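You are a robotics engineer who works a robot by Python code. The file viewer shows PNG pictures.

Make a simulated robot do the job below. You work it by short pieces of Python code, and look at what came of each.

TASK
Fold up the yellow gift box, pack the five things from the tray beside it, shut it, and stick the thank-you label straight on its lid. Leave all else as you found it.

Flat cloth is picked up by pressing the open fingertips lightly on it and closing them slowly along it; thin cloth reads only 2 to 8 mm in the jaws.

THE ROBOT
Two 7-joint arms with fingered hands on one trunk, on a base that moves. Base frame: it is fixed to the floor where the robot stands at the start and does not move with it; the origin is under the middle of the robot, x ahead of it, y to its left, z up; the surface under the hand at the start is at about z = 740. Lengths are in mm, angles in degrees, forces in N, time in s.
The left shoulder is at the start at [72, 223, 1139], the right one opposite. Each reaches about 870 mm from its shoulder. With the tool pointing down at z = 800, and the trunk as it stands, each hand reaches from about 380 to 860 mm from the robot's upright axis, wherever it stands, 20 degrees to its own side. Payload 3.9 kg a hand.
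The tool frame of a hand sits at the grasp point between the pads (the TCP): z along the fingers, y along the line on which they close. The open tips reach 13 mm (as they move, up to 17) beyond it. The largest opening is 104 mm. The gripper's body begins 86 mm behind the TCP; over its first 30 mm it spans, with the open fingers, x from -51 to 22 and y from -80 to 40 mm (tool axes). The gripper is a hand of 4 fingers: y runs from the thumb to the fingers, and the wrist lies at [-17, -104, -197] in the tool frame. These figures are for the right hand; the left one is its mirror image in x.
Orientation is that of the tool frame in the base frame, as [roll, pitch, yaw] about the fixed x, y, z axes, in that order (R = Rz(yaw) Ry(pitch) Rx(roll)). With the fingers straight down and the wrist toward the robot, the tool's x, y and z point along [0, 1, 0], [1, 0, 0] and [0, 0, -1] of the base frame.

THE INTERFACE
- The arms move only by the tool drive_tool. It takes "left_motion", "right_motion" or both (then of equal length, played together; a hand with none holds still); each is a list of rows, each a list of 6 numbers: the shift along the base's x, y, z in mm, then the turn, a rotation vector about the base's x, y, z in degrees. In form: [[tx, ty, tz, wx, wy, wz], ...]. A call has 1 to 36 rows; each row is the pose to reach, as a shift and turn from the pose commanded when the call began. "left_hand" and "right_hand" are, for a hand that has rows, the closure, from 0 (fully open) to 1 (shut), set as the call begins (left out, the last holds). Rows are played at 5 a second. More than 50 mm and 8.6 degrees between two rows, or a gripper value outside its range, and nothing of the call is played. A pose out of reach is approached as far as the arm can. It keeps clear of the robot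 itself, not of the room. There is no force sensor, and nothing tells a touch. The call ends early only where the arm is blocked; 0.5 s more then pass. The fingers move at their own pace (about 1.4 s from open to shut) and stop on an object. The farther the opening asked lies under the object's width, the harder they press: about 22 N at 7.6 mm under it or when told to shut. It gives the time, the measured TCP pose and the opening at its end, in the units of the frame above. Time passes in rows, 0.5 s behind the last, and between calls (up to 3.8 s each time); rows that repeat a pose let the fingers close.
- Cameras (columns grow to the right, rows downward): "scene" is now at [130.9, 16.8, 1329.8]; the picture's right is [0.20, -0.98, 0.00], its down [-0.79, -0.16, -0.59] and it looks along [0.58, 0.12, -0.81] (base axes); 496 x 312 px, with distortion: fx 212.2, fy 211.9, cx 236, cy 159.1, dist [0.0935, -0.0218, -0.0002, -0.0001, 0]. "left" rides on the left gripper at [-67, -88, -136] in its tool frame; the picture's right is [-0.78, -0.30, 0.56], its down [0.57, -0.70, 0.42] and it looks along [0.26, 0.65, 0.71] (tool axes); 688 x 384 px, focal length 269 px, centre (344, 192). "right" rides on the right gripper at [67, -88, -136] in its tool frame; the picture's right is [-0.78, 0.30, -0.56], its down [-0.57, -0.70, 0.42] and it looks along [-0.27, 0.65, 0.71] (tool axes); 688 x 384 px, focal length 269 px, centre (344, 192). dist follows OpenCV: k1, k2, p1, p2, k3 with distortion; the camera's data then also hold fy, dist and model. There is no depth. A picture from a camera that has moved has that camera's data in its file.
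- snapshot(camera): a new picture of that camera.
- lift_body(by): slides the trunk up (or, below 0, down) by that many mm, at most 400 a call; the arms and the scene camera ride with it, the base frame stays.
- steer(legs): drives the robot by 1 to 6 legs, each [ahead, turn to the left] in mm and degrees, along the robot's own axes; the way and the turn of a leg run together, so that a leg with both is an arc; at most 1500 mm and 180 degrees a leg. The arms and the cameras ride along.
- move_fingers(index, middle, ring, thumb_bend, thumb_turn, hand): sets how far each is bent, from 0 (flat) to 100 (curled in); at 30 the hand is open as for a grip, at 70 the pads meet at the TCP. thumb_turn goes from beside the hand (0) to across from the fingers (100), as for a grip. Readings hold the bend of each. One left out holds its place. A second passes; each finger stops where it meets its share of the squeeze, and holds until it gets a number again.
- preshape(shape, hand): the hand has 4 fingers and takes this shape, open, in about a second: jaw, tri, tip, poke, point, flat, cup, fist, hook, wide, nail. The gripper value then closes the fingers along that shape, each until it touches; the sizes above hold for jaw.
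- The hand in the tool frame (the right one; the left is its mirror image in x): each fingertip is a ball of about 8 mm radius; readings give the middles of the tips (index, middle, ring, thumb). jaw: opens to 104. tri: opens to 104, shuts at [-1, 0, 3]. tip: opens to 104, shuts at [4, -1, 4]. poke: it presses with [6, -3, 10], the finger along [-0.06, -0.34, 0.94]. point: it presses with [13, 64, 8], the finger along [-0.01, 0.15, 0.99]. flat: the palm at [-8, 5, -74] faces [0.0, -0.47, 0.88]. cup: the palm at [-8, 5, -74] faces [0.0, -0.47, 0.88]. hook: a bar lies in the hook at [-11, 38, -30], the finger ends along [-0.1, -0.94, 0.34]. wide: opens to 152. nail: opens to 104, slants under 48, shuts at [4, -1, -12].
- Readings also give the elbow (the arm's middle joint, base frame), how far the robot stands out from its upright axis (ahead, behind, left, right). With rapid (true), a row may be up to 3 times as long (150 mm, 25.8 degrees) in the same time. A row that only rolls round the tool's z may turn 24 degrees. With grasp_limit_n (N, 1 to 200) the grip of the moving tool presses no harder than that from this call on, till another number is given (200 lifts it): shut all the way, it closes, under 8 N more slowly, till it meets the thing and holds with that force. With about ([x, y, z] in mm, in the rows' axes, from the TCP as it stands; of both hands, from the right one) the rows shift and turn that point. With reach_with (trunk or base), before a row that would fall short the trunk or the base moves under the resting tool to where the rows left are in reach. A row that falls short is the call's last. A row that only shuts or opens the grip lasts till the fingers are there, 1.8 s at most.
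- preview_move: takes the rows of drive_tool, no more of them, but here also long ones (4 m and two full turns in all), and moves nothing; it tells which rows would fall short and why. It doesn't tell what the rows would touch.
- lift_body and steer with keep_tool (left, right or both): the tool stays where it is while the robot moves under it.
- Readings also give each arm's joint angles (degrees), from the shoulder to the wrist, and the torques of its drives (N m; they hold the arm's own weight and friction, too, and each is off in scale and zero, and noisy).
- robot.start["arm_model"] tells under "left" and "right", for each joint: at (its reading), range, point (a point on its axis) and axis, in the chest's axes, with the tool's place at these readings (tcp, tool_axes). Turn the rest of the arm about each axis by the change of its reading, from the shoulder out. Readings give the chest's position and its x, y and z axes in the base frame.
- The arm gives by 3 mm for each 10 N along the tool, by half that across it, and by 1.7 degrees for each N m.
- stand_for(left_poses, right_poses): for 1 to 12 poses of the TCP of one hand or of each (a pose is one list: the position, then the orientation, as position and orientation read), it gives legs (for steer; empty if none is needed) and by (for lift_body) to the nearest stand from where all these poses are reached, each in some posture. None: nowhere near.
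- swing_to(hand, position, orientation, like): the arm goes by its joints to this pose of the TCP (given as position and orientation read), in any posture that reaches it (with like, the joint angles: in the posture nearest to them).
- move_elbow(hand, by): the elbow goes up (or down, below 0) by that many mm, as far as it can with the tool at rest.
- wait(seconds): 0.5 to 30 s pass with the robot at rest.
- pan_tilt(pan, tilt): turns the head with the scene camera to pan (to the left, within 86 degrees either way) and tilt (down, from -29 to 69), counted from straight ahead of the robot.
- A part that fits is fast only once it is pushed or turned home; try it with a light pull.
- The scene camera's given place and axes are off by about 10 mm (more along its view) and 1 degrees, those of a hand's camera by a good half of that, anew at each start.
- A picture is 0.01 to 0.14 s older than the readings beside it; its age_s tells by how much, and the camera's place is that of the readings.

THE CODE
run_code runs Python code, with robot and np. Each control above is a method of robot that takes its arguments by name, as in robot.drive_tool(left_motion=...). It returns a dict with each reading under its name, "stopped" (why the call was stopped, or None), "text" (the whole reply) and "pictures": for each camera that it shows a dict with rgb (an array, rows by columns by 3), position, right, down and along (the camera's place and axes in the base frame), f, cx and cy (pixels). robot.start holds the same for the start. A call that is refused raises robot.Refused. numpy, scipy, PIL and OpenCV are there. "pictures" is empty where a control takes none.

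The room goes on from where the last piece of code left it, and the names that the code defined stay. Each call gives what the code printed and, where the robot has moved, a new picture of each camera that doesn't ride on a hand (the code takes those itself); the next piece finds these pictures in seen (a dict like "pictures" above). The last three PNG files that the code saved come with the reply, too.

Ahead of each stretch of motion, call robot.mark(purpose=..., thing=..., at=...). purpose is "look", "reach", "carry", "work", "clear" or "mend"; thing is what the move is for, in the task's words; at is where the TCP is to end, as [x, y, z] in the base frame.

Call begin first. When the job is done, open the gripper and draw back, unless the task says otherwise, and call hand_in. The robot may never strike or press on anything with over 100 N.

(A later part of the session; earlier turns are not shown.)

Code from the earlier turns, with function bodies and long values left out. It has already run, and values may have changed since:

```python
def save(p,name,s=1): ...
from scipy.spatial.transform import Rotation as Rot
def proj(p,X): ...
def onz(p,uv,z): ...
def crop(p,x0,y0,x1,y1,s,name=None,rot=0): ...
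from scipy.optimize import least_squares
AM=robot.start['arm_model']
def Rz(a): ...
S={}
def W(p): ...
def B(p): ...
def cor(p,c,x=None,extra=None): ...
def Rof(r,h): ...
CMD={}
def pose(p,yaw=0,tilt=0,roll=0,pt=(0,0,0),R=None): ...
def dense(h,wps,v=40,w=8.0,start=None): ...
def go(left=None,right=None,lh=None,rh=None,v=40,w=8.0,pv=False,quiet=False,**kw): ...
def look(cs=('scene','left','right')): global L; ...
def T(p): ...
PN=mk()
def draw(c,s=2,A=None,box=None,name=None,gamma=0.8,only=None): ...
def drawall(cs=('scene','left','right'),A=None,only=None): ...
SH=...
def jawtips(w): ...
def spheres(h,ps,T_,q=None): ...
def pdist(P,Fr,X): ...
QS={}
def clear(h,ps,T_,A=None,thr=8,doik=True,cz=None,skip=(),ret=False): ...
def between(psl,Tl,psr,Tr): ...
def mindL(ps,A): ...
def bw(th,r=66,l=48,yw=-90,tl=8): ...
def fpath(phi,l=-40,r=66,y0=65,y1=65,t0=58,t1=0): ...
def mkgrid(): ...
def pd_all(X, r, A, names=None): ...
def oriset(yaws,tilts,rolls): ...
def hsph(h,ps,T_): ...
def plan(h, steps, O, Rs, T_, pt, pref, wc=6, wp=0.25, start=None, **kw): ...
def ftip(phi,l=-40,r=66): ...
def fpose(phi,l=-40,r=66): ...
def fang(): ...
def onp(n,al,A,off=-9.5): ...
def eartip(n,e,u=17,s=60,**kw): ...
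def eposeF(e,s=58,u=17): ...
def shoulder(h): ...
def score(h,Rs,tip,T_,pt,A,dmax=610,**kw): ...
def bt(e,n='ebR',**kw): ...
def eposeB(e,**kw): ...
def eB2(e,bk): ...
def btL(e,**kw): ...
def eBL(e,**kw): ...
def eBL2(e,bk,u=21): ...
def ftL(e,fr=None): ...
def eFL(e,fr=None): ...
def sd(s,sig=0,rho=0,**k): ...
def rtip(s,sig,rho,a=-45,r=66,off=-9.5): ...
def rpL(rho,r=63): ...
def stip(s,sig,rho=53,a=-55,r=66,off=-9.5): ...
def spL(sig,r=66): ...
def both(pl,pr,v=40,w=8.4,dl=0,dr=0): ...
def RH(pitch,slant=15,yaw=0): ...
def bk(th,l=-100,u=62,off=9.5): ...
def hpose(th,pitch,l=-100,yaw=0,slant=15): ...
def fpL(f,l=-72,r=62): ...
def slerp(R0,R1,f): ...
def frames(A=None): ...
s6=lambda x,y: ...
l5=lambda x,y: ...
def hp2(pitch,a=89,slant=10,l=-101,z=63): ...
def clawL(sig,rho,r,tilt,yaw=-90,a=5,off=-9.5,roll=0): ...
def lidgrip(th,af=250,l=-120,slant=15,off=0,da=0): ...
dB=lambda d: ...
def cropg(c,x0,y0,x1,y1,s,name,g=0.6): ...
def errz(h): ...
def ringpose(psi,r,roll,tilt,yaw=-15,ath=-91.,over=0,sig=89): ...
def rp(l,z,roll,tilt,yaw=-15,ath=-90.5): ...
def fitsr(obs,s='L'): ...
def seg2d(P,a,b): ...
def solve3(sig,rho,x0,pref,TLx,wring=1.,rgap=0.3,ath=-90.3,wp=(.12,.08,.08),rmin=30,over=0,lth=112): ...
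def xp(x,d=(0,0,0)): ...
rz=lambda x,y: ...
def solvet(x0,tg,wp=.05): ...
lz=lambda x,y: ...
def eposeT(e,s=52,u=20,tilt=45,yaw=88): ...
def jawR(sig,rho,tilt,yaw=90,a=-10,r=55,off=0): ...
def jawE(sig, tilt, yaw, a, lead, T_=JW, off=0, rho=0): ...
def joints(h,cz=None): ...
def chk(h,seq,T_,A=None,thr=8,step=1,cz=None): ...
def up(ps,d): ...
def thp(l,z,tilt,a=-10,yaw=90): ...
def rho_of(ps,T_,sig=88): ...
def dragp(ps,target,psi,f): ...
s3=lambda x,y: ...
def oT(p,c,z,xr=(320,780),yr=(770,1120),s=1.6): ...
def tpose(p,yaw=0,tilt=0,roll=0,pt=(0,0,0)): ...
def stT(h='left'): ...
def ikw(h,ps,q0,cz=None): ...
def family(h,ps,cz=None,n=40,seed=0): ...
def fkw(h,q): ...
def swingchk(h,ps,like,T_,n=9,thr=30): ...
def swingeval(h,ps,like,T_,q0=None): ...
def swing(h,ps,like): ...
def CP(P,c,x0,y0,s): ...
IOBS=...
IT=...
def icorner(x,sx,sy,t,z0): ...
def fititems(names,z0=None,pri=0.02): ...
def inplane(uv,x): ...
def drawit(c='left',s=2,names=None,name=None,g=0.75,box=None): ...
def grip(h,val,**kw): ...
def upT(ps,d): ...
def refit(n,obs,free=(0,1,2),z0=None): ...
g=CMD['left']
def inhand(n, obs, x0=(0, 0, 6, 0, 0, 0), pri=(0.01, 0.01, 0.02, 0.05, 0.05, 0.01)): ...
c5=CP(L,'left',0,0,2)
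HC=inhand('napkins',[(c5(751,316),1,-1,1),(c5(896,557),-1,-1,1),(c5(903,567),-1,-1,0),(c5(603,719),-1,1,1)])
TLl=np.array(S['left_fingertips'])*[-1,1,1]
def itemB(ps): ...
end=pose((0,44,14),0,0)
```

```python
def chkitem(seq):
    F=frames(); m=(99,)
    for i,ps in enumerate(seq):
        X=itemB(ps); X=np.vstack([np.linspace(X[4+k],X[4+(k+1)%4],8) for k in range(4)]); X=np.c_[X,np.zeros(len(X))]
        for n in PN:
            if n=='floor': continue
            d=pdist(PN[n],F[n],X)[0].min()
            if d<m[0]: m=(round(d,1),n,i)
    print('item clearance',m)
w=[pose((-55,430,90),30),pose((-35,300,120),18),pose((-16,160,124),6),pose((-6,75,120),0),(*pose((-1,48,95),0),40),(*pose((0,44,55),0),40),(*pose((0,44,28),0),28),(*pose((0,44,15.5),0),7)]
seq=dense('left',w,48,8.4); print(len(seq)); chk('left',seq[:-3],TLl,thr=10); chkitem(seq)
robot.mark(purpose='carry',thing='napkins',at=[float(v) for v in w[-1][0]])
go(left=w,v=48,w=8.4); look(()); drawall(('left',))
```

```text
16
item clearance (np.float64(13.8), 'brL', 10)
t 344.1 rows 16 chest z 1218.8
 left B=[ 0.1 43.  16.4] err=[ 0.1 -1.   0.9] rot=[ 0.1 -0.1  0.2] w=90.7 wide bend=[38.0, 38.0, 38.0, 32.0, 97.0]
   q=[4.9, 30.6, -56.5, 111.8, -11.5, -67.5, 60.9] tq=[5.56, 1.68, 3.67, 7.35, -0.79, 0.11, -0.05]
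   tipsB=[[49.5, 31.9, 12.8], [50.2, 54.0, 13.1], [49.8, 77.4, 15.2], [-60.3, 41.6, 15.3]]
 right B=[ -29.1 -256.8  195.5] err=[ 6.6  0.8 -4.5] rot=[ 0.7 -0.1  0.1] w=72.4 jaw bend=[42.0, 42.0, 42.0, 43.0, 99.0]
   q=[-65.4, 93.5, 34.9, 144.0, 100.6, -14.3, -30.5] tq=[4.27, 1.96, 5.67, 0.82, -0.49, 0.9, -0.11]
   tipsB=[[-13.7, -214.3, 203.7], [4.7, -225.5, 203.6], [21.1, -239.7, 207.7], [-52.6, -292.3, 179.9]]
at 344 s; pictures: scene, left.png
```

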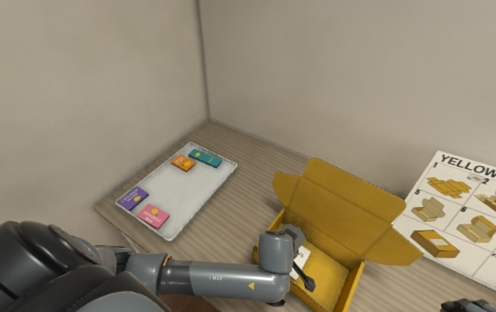

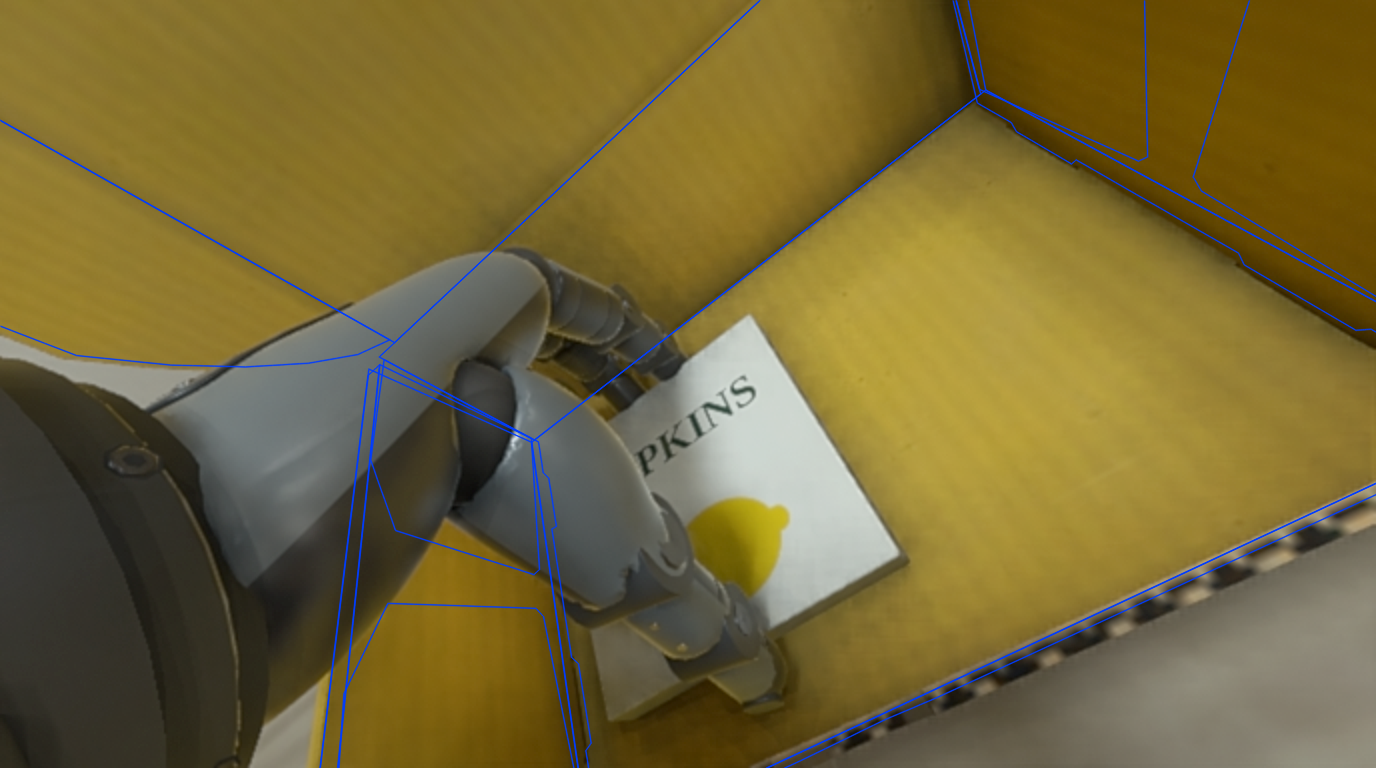

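```python
def track(h,seq,T_=None,step=3,q0=None):
    q=np.array(S[h+'_joint angles']) if q0 is None else q0; rg=np.array(AM[h]['range'])
    for i,ps in enumerate(seq):
        q,e,P=ikw(h,ps,q)
        if i%step==0 or i==len(seq)-1:
            s=''
            if T_ is not None:
                X,tg=spheres(h,ps,T_,q); Tx=T(X[:,:3]); s='maxY %d'%max((Tx[:,1]+X[:,3]).max(),P[3,1]+60)
            print(i,(T(ps[0])-[0,0,739]).round(),q.round(),'e',round(e),'elbow',P[3].round(),s)
    return q
x=IT['pink']
for yw in(-86,94):
    w=[pose((-2,44,60),0),pose((-6,55,112),0),tpose((455,680,122),-6+(yw+6)*.35),tpose((400,850,105),-6+(yw+6)*.8),tpose((x[0],x[1],65),yw),tpose((x[0],x[1],17),yw)]
    seq=dense('left',w,48,8.4); print(yw,len(seq)); track('left',seq,SH['jaw'],4)
```

```text
-86 16
0 [509. 472.  60.] [  6.  32. -55. 119.  -9. -74.  58.] e 0 elbow [189. 768. 224.] maxY 828
4 [486. 562. 116.] [ -4.  52. -40. 138.   9. -66.  44.] e 0 elbow [144. 854. 285.] maxY 913
8 [444. 714. 119.] [-42.  98.  -1. 137.  58. -18.   8.] e 0 elbow [118. 925. 516.] maxY 986
12 [400. 850. 105.] [-41.  77.  18. 113. 113. -61. -78.] e 0 elbow [ 60. 916. 443.] maxY 1015
15 [375. 914.  17.] [ -22.   70.   -0.   90.  109.  -75. -105.] e 0 elbow [ 95. 908. 382.] maxY 1082
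94 18
0 [509. 472.  60.] [  6.  32. -55. 119.  -9. -74.  58.] e 0 elbow [189. 768. 224.] maxY 828
4 [486. 562. 116.] [ -5.  39. -44. 134.  -9. -84.  62.] e 0 elbow [140. 805. 242.] maxY 864
8 [446. 708. 119.] [-25.  42. -24. 140. -10. -86.  74.] e 0 elbow [ 47. 820. 272.] maxY 879
12 [409. 822. 108.] [-31.  36.  -8. 135.  -9. -92.  86.] e 0 elbow [ 13. 796. 270.] maxY 898
16 [375. 914.  65.] [-29.  30.   2. 121.  -8. -95.  97.] e 0 elbow [ 20. 774. 252.] maxY 984
17 [375. 914.  17.] [-29.  29.  -2. 113. -10. -89. 101.] e 0 elbow [ 23. 768. 247.] maxY 984
at 344 s; pictures: none, as the robot has not moved
```

```python
x=IT['pink']; yw=94
robot.mark(purpose='clear',thing='napkins',at=[float(v) for v in W((-2,44,60))])
c=pose((-1.5,44,15),0)
go(left=[c,c,pose((-2,44,24),0),pose((-2,44,60),0)],lh=0.28,v=48,quiet=True); stT()
look(()); save(L['left'],'a.png',1.5)
robot.mark(purpose='reach',thing='pink pack',at=[float(v) for v in tpose((x[0],x[1],17))[0]])
w=[pose((-5,52,108),2),tpose((470,640,120),24),tpose((420,810,105),68),tpose((x[0]+10,x[1]-4,62),yw)]
chk('left',dense('left',w,48,8.4),SH['jaw'],thr=8)
go(left=w,v=48,w=8.4,quiet=True); stT()
look(()); PT5=dict(L); drawit(); crop(L['scene'],230,150,380,312,6,'scene.png')
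```

```text
left T [508.7 473.6  59.2] err [-0.4  1.4 -0.8] w 122.8 wide [29.0, 29.0, 29.0, 1.0, 97.0] 
 q [5.2, 31.4, -54.7, 119.1, -9.0, -74.1, 58.1] elbow [190. 765. 219.] 
 tips [[568.7, 453.4, 59.2], [572.1, 478.0, 56.4], [574.1, 501.8, 60.9], [443.3, 480.9, 61.2]] 
 tq [7.32, 0.89, 4.54, 7.87, -1.08, 0.23, -0.13]
left T [383.6 912.4  62.3] err [-1.   2.1  0.3] w 106.2 wide [30.0, 29.0, 29.0, 28.0, 97.0] 
 q [-27.4, 29.9, 0.6, 119.5, -8.0, -95.8, 97.7] elbow [ 29. 778. 252.] 
 tips [[392.2, 971.1, 58.7], [368.4, 974.7, 60.3], [344.3, 971.8, 64.2], [388.2, 849.6, 61.2]] 
 tq [2.03, 8.15, 5.26, 7.07, -1.31, -0.25, -0.09]
at 350 s; pictures: scene, a.png, left.png, scene.png
```

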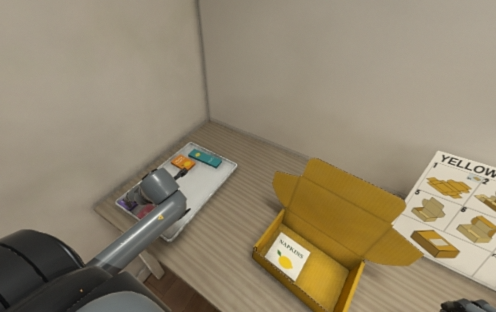

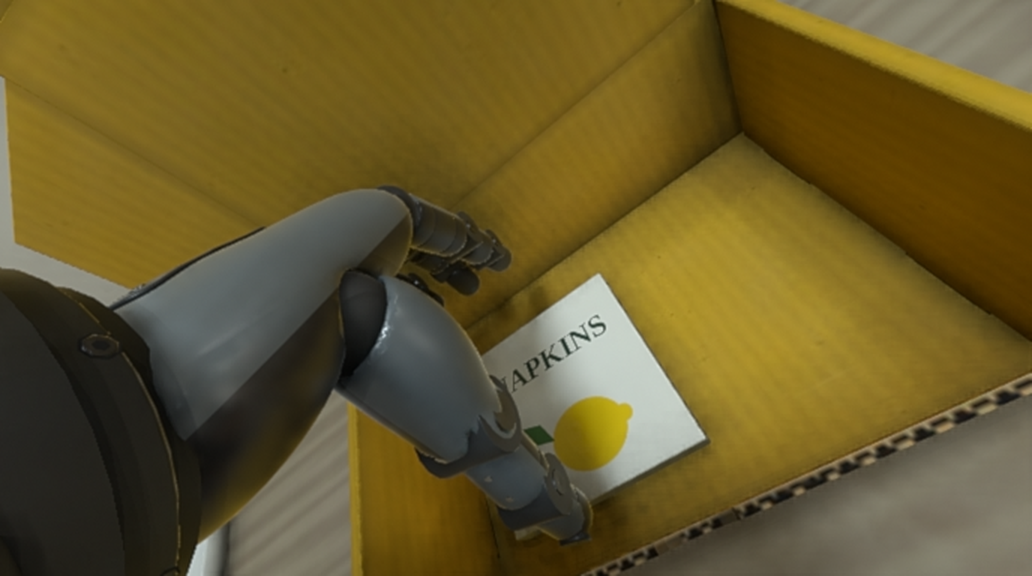

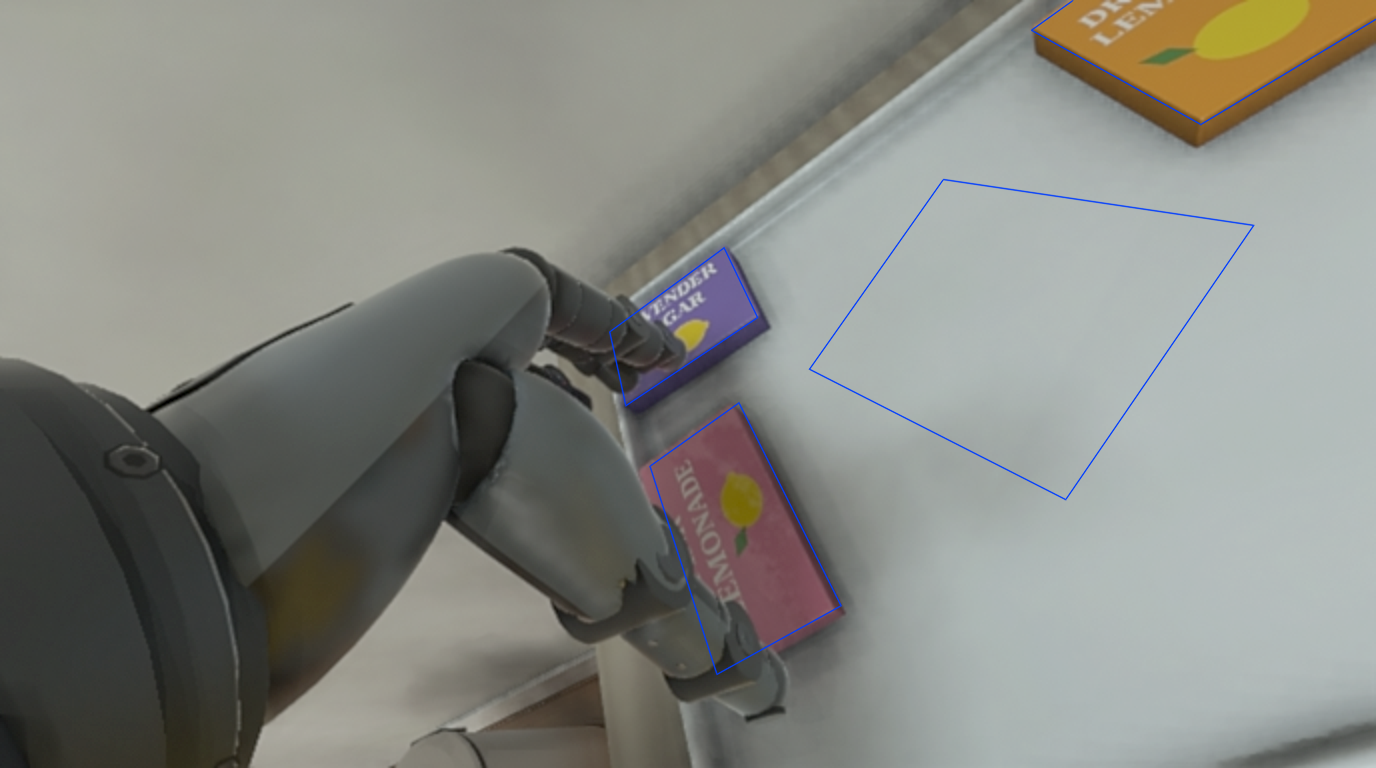

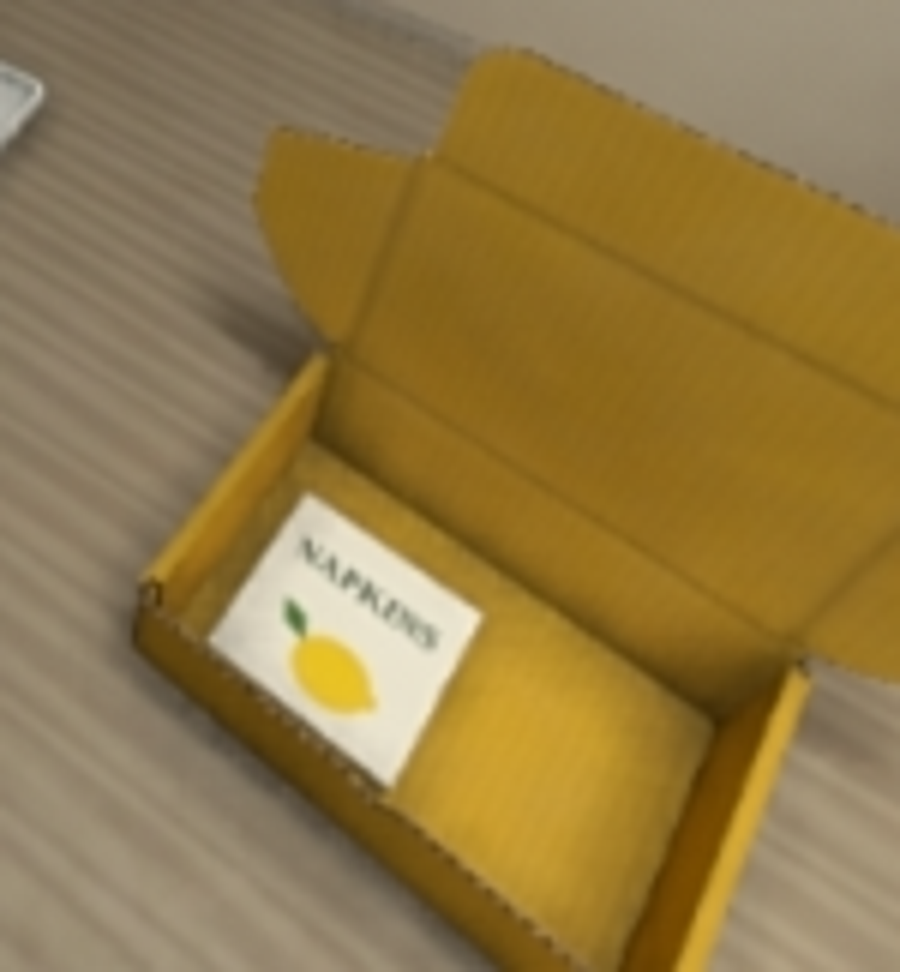

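```python
cropg('left',285,105,445,384,4.3,'a.png',0.55)
cropg('left',290,110,400,245,9,'b.png',0.55)
```

```text
at 350 s; pictures: a.png, b.png
```

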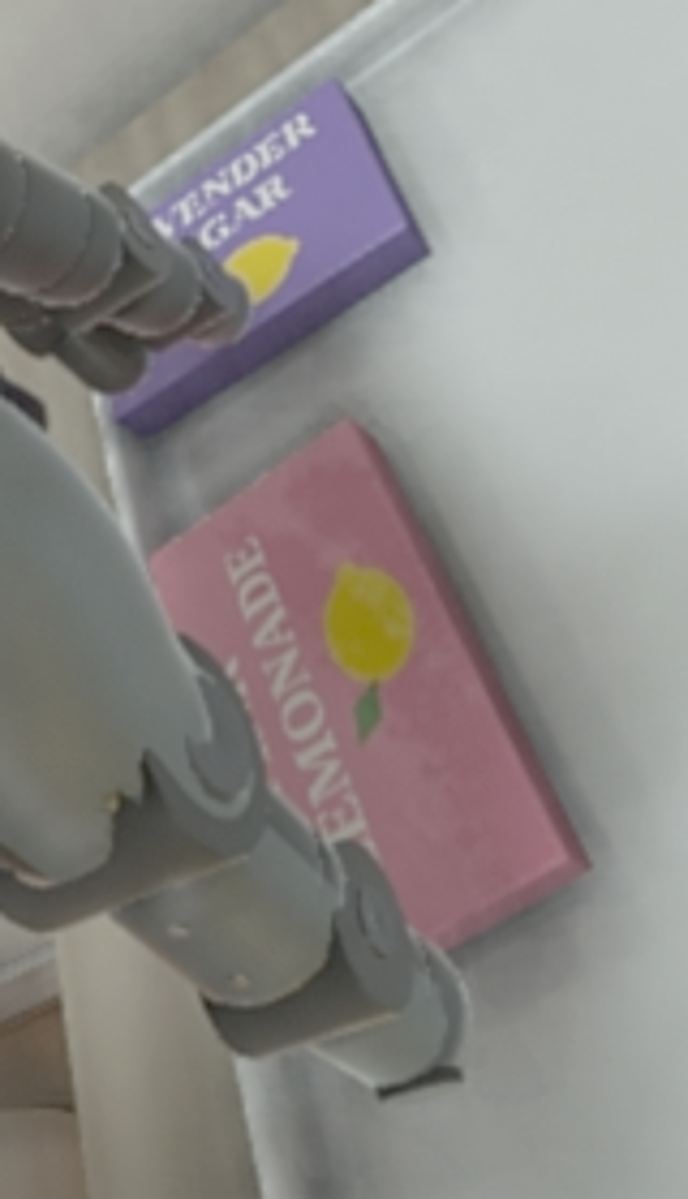

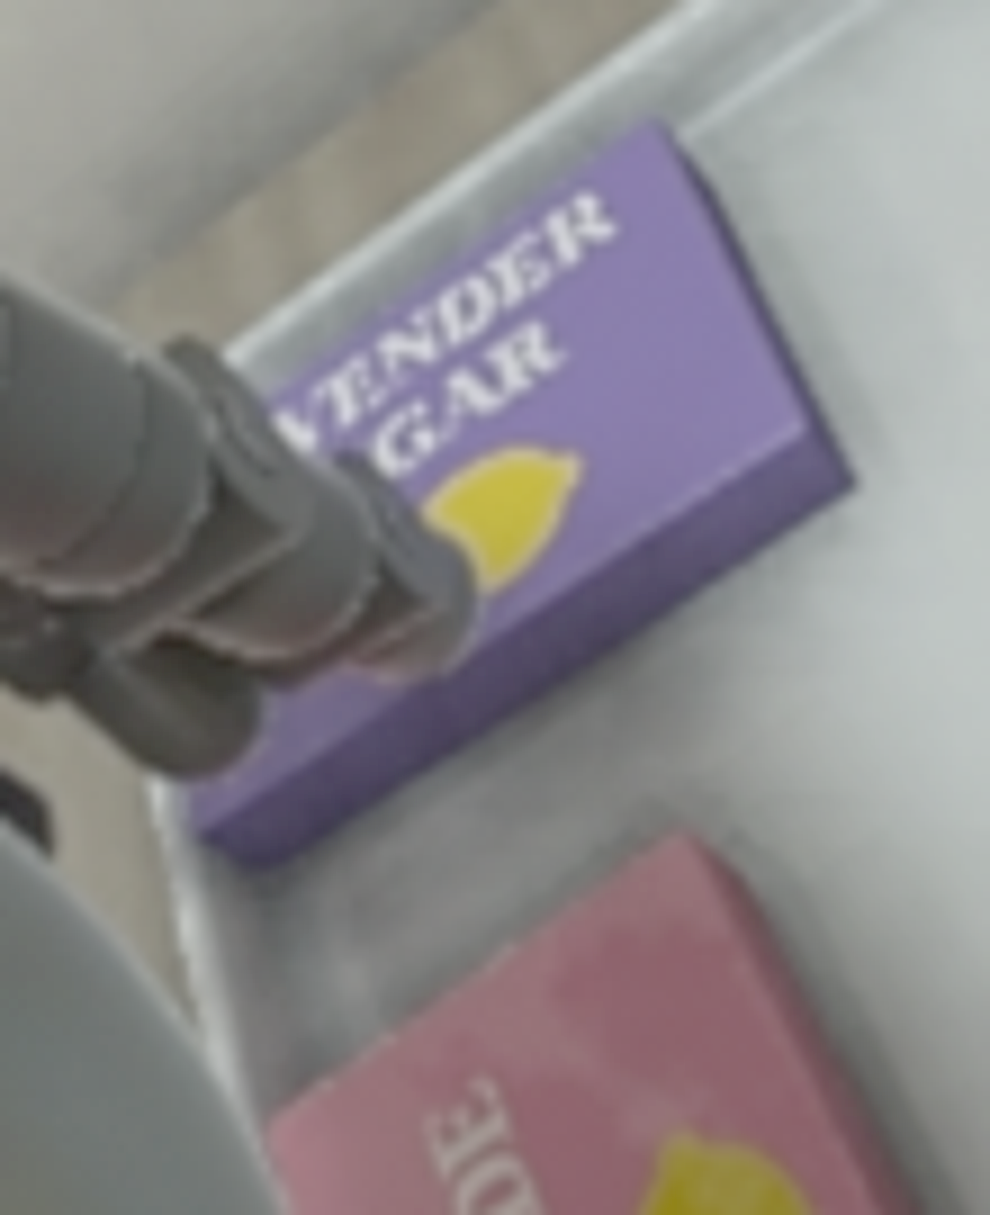

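```python
ca=CP(PT5,'left',285,105,4.3); cb=CP(PT5,'left',290,110,9); cc=CP(PT5,'left',0,0,2)
IOBS['pink']=[o for o in IOBS['pink'] if o[1]==1]+[(cb(685,828),1,1,1),(cb(742,880),1,1,0),(cb(262,1125),-1,1,1),(ca(568,855),1,-1,1),(ca(592,867),1,-1,0)]
IOBS['purple']+=[(cb(655,115),1,1,1),(cb(805,430),1,-1,1),(cb(857,485),1,-1,0),(cb(203,832),-1,-1,1),(cb(262,875),-1,-1,0)]
IOBS['orange']+=[(cc(1034,33),-1,1,1),(cc(1036,50),-1,1,0),(cc(1201,125),-1,-1,1),(cc(1197,147),-1,-1,0)]
s=fititems(['teal','orange','purple','pink']); Z0=s.x[-1]
q=cor(PT5['left'],'left')
for z in(756,759,762):
    print(z,'front rim outer',T(onz(q,np.array([cb(150,785)[1],cb(205,1040)[1],ca(238,1060)[1],ca(262,1190)[1]]),z))[:,:2].round().tolist(),'left rim outer',T(onz(q,np.array([cb(225,352)[1],cb(680,0)[1]]),z))[:,:2].round().tolist())
print('left floor line',T(onz(q,np.array([cb(700,135)[1],cb(875,5)[1]]),745))[:,:2].round().tolist())
print('wall base',T(onz(q,np.array([cb(110,295)[1],cb(490,10)[1]]),739))[:,:2].round().tolist())
drawit(s=4,box=(270,100,470,384))
```

```text
teal [688.4 941.2   3.4  42.2 149.   13. ]
orange [ 615.4 1001.3   -1.3   56.7   90.    10.7]
purple [ 3.8320e+02  1.0247e+03 -5.0000e-01  8.2700e+01  5.6000e+01  1.2300e+01]
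pink [372.6 911.9   4.4  55.5  94.2  12.3]
z0 6.0 rms 0.42 max 1.8
756 front rim outer [[335.0, 1010.0], [336.0, 972.0], [336.0, 860.0], [336.0, 841.0]] left rim outer [[361.0, 1068.0], [435.0, 1069.0]]
759 front rim outer [[337.0, 1007.0], [338.0, 970.0], [338.0, 859.0], [338.0, 841.0]] left rim outer [[362.0, 1064.0], [435.0, 1065.0]]
762 front rim outer [[339.0, 1004.0], [339.0, 967.0], [340.0, 858.0], [339.0, 840.0]] left rim outer [[364.0, 1060.0], [435.0, 1061.0]]
left floor line [[427.0, 1059.0], [453.0, 1060.0]]
wall base [[335.0, 1118.0], [408.0, 1116.0]]
at 350 s; pictures: left.png
```

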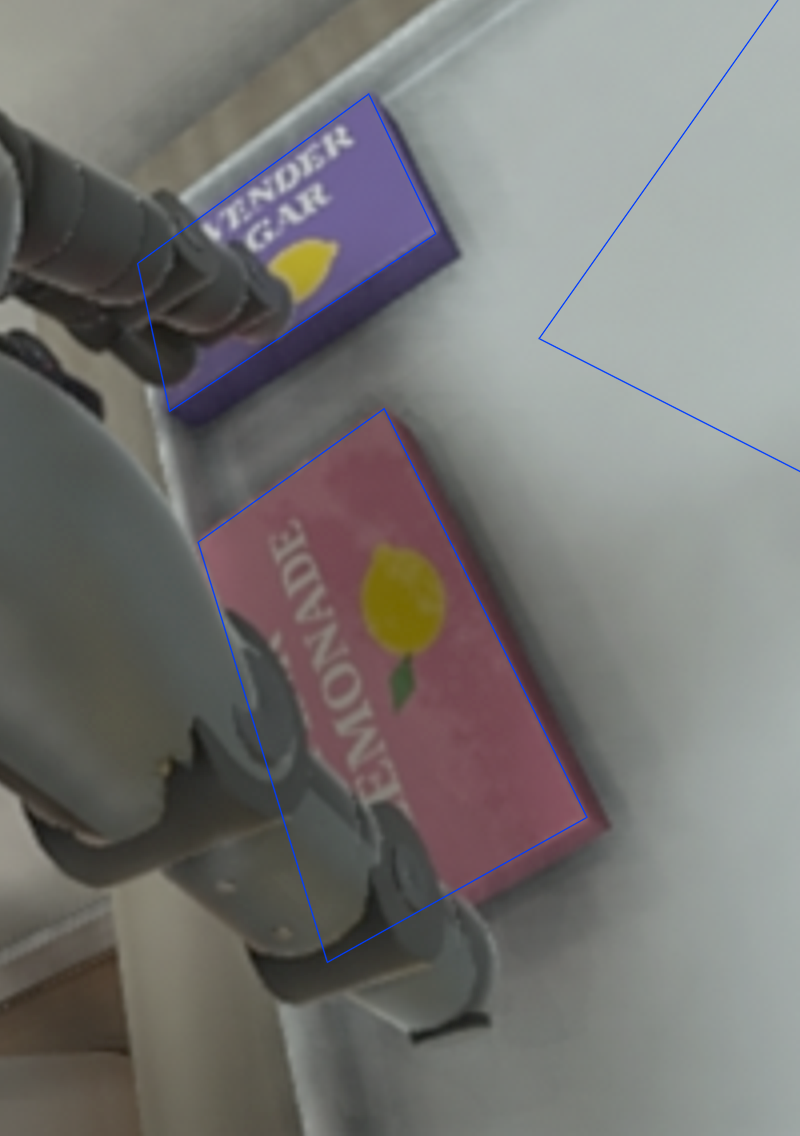

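```python
x=IT['pink']; yw=x[2]+90; c=np.array([x[0],x[1],0])+Rz(x[2])@[15.5,0,0]+[0.8,-1.5,0]
g=tpose((c[0],c[1],17.8),yw,1.0)
robot.mark(purpose='reach',thing='pink pack',at=[float(v) for v in g[0]])
go(left=[(*upT(g,(0,0,20)),26),(*g,10)],quiet=True); stT()
grip('left',1.0); stT()
```

```text
left T [389.4 912.6  17.9] err [0.6 0.9 0.1] w 106.2 wide [30.0, 29.0, 29.0, 28.0, 97.0] 
 q [-25.7, 29.1, -3.0, 111.7, -10.6, -90.5, 101.7] elbow [ 37. 773. 242.] 
 tips [[397.7, 971.3, 15.0], [373.8, 974.8, 16.5], [349.7, 971.7, 20.3], [394.5, 849.8, 16.1]] 
 tq [1.48, 7.29, 5.49, 6.97, -1.28, -0.16, -0.05]
left T [388.9 912.7  18.4] err [0.  1.  0.6] w 96.4 wide [36.0, 37.0, 34.0, 35.0, 97.0] 
 q [-25.8, 29.1, -3.0, 111.7, -10.7, -90.5, 101.7] elbow [ 35. 773. 245.] 
 tips [[396.3, 965.4, 15.6], [374.3, 962.4, 14.6], [351.0, 964.3, 18.9], [394.0, 851.6, 16.6]] 
 tq [2.05, 6.84, 4.84, 6.75, -1.03, -0.27, -0.05]
at 352 s; pictures: scene
```

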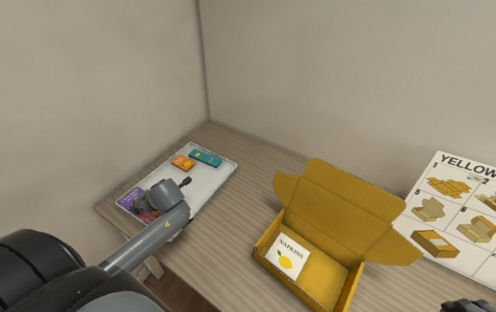

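```python
g=CMD['left']
robot.mark(purpose='carry',thing='pink pack',at=[float(v) for v in W((0,-50,16))])
go(left=[upT(g,(1,0,2)),upT(g,(2,0,5)),upT(g,(4,-1,12)),upT(g,(7,-4,26)),upT(g,(12,-14,48))],v=40,quiet=True); stT()
look(()); drawit(names=['purple','orange']); cropg('left',285,125,475,384,4.3,'a.png',0.55)
```

```text
left T [401.9 897.9  65.6] err [ 1.   0.3 -0.2] w 86.9 wide [39.0, 38.0, 36.0, 34.0, 98.0] 
 q [-23.8, 29.9, -2.0, 118.8, -9.5, -99.1, 99.3] elbow [ 48. 779. 240.] 
 tips [[408.6, 947.5, 61.9], [387.0, 947.3, 62.6], [363.5, 947.1, 65.1], [406.4, 840.8, 62.1]] 
 tq [3.22, 7.55, 5.26, 7.21, -1.3, -0.12, -0.15]
at 354 s; pictures: scene, left.png, a.png
```

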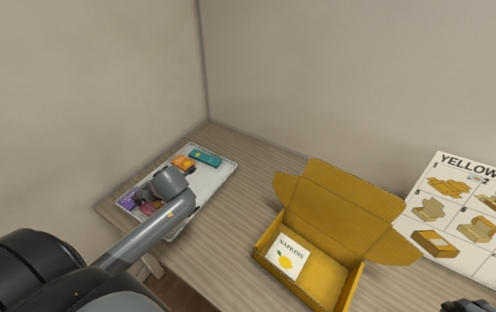

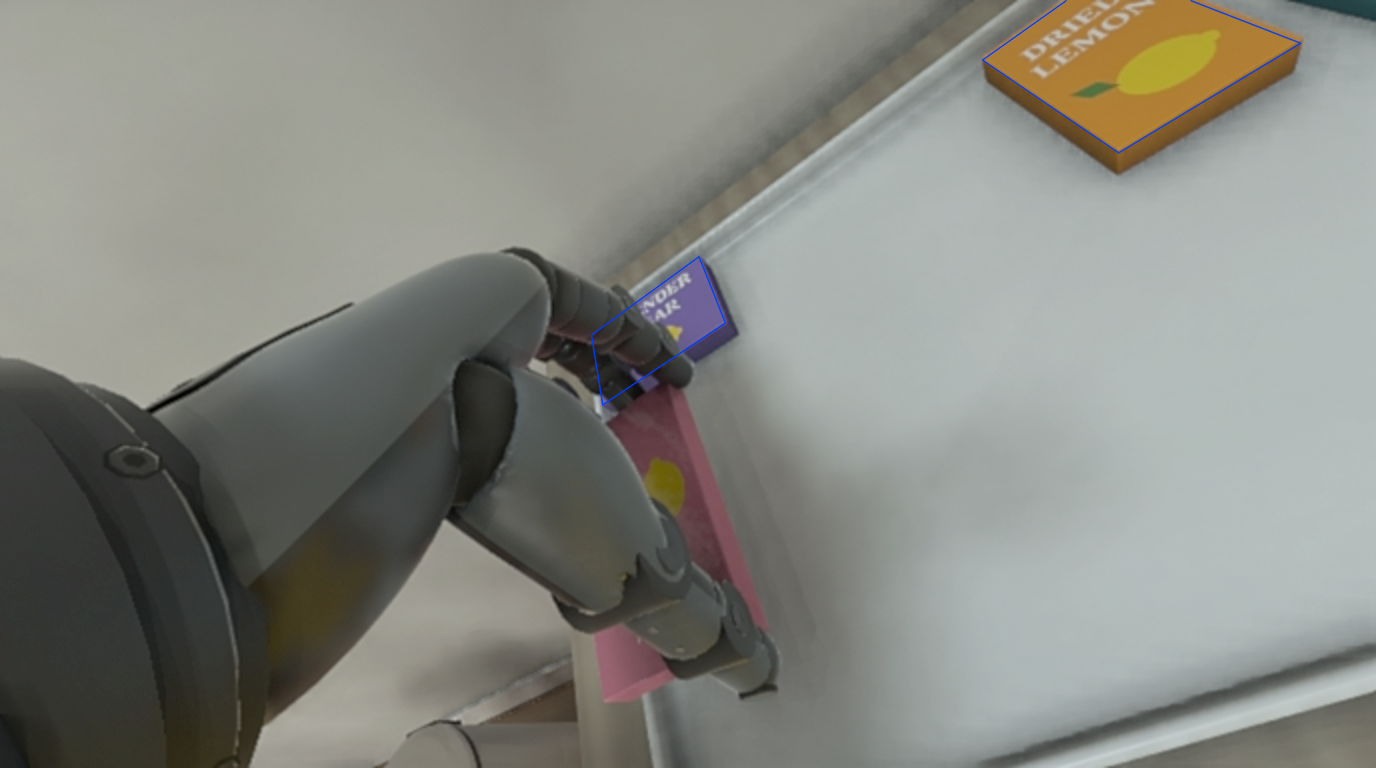

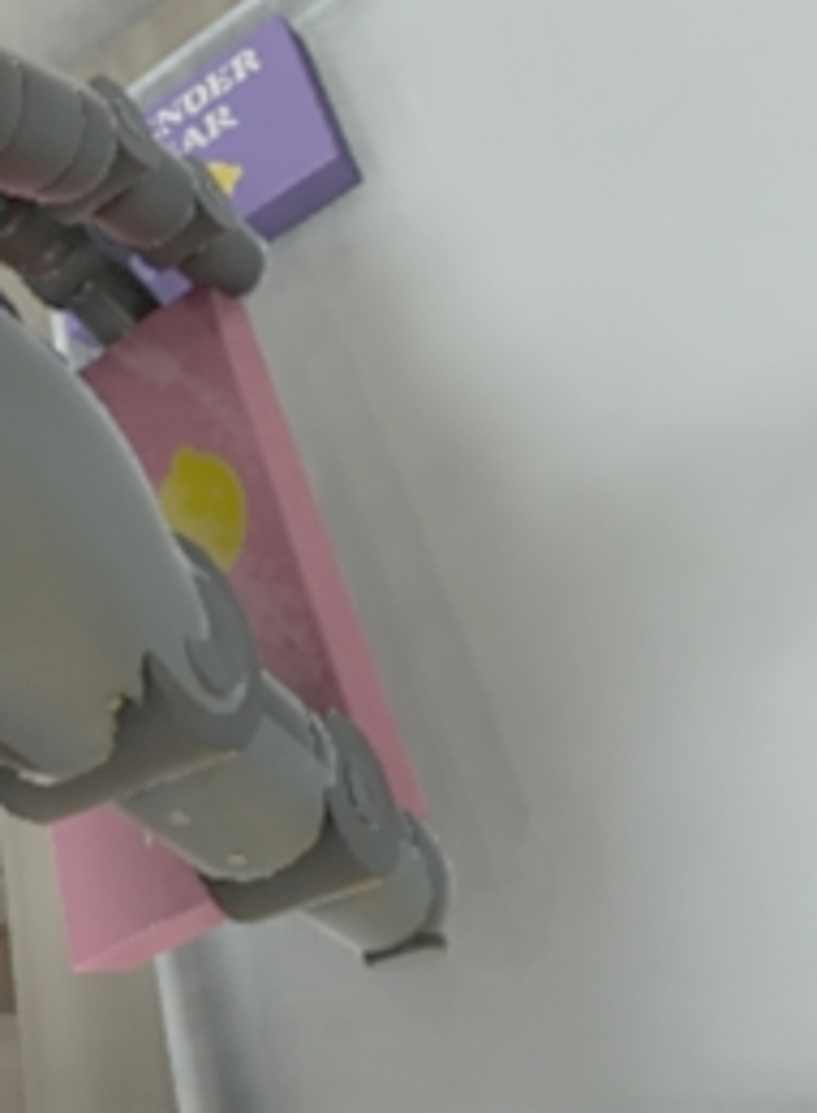

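```python
ca=CP(L,'left',285,125,4.3); IT['pinkH']=[0,0,0,94.2,55.5,12.]
HC=inhand('pinkH',[(ca(211,287),1,-1,1),(ca(243,300),1,-1,0),(ca(76,968),-1,1,1),(ca(128,970),-1,1,0)],x0=(15,-3,0,0,0,0)); del IT['pinkH']
print(HC.round(1)); print(S['left_fingertips'])
TLl=np.array(S['left_fingertips'])*[-1,1,1]
s6=lambda x,y:('scene',(230+x/6,150+y/6))
drawall(('scene',)); draw('scene',6,None,(230,150,380,312))
```

```text
pinkH in tool [21.3 -3.7  2.4  0.2 -2.8 -3.4] [-0.5 -1.3  0.5  1.5  0.1  0.7 -0.1 -0.8]
[[ 46.2  44.9  -0. ]
 [ -9.2  41.6   0.3]
 [ -3.6 -52.3   4.8]
 [ 51.8 -49.    4.5]
 [ 46.2  45.5  12. ]
 [ -9.2  42.2  12.3]
 [ -3.6 -51.8  16.8]
 [ 51.8 -48.5  16.5]]
[[-10.6, 48.8, 4.3], [11.0, 50.4, 3.6], [34.4, 52.0, 1.1], [0.0, -57.3, 2.8]]
at 354 s; pictures: scene.png
```

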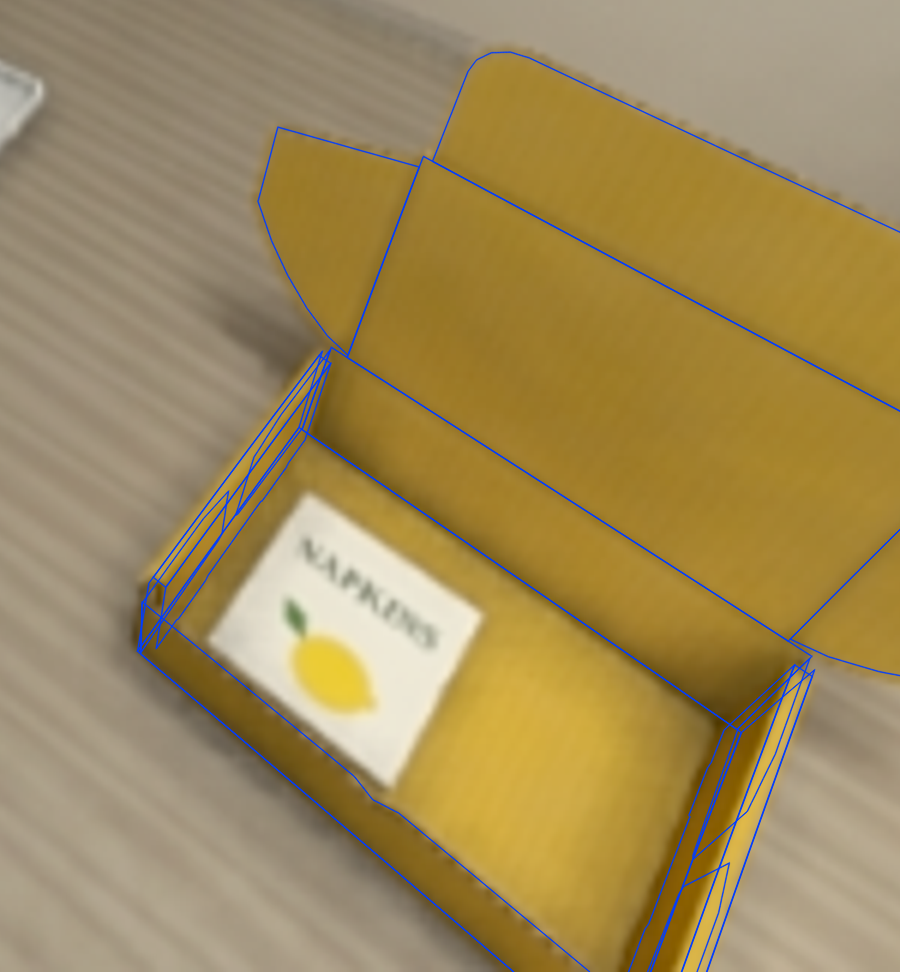

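```python
w=[tpose((425,810,108),72),tpose((462,670,124),38),pose((-22,110,126),14),pose((-8,-30,120),4),(*pose((0,-64,92),3),45),(*pose((1,-71,52),3),42),(*pose((1,-71,28),3),26),(*pose((1,-71,18),3),6)]
seq=dense('left',w,48,8.4); print(len(seq)); chk('left',seq[:-3],TLl,thr=10); chkitem(seq); print(itemB(seq[-1]).round()); print(between(seq[-1],TLl,CMD['right'],jawtips(72)))
robot.mark(purpose='carry',thing='pink pack',at=[float(v) for v in w[-1][0]])
go(left=w,v=48,w=8.4,quiet=True); stT(); look(()); drawall(('left',))
```

```text
20
item clearance (np.float64(24.2), 'sideL', 10)
[[ 43. -23.  18.]
 [ 43. -78.  18.]
 [-51. -77.  13.]
 [-51. -22.  13.]
 [ 44. -23.   6.]
 [ 44. -78.   6.]
 [-51. -77.   1.]
 [-50. -22.   1.]]
hands cam/indexT:80
left T [499.4 358.3  18.8] err [0.1 0.7 0.8] w 77.5 wide [51.0, 37.0, 37.0, 37.0, 98.0] 
 q [14.6, 15.4, -67.7, 99.8, -16.2, -77.4, 72.4] elbow [230. 685. 203.] 
 tips [[530.8, 346.7, 14.7], [551.4, 367.2, 14.8], [551.5, 390.3, 19.9], [446.9, 359.6, 15.4]] 
 tq [7.34, -2.24, 3.76, 8.02, -1.13, 0.11, -0.06]
at 359 s; pictures: scene, left.png
```

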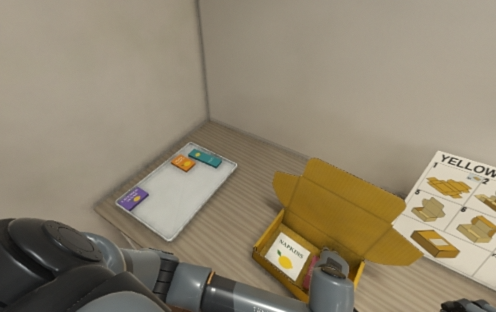

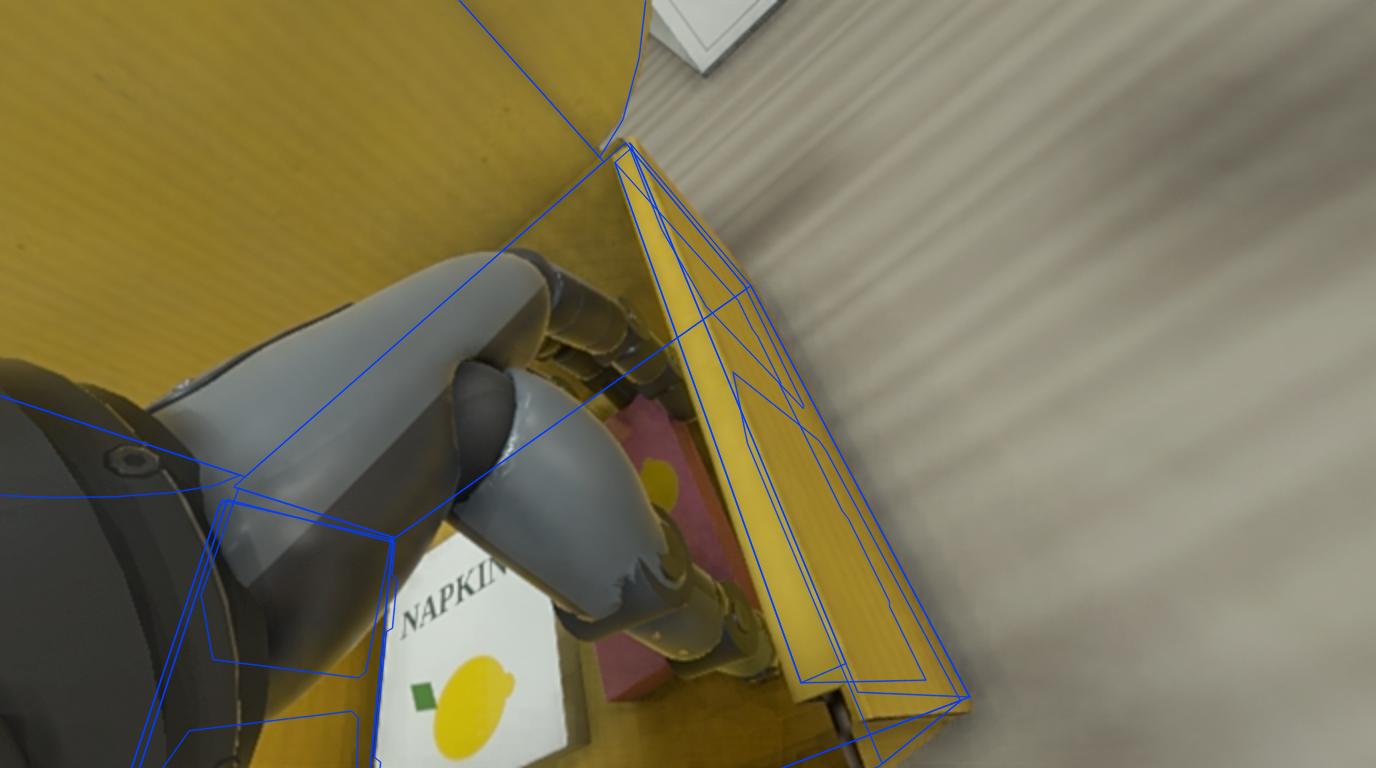

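```python
x=IT['orange']; yw=x[2]
robot.mark(purpose='clear',thing='pink pack',at=[float(v) for v in W((0,-71,60))])
c=pose((-1.5,-71,18),3)
go(left=[c,c,c,pose((-2,-71,28),3),pose((-2,-70,62),3)],lh=0.30,v=48,quiet=True); stT()
look(()); save(L['left'],'a.png',1.5)
robot.mark(purpose='reach',thing='orange pack',at=[float(v) for v in tpose((x[0],x[1],17))[0]])
w=[pose((-10,-52,106),3),pose((-24,60,124),3),pose((-30,230,122),4),tpose((545,850,105),0),tpose((598,980,75),yw),tpose((608,995,52),yw)]
seq=dense('left',w,48,8.4); chk('left',seq,SH['jaw'],thr=12); track('left',seq,SH['jaw'],6)
go(left=w,lh=0.52,v=48,w=8.4,quiet=True); stT(); print(S['left_fingertips'])
look(()); PT6=dict(L); drawit(names=['teal','orange']); crop(L['scene'],230,150,380,312,6,'scene.png')
```

```text
left T [495.6 357.7  62.6] err [-0.8 -1.2  0.6] w 105.6 wide [30.0, 29.0, 29.0, 30.0, 97.0] 
 q [14.8, 15.0, -65.9, 106.8, -15.1, -84.0, 68.7] elbow [234. 682. 204.] 
 tips [[553.7, 343.0, 60.4], [558.3, 365.1, 59.5], [558.2, 389.2, 63.6], [433.8, 361.0, 61.9]] 
 tq [7.99, -3.28, 4.15, 7.98, -1.17, 0.1, -0.1]
  left 17 [ 38. 575.  52.] TRAY middleT:9
0 [493. 368.  84.] [ 14.  16. -65. 112. -14. -87.  67.] e 0 elbow [232. 691. 207.] maxY 750
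6 [496. 575. 123.] [ -4.  47. -40. 137.   2. -75.  54.] e 0 elbow [144. 836. 267.] maxY 895
12 [536. 812. 108.] [-21.  67.  -7. 122.  36. -46.  35.] e 0 elbow [ 94. 901. 366.] maxY 962
17 [608. 995.  52.] [  5.  64. -14.  76.  73. -39. -11.] e 0 elbow [188. 895. 352.] maxY 1056
left T [607.9 994.2  51.3] err [-0.1 -0.8 -0.7] w 73.9 wide [42.0, 42.0, 42.0, 41.0, 99.0] 
 q [5.9, 68.6, -20.5, 76.7, 77.4, -35.0, -8.9] elbow [193. 905. 366.] 
 tips [[652.2, 982.1, 47.7], [651.8, 1004.3, 48.6], [652.6, 1026.4, 51.8], [562.8, 995.1, 48.6]] 
 tq [8.93, 16.5, 8.89, 2.34, -0.52, 0.62, -0.12]
[[-11.0, 44.6, 3.8], [11.2, 43.7, 2.8], [33.3, 43.9, -0.4], [-0.3, -45.1, 2.5]]
at 364 s; pictures: scene, a.png, left.png, scene.png
```

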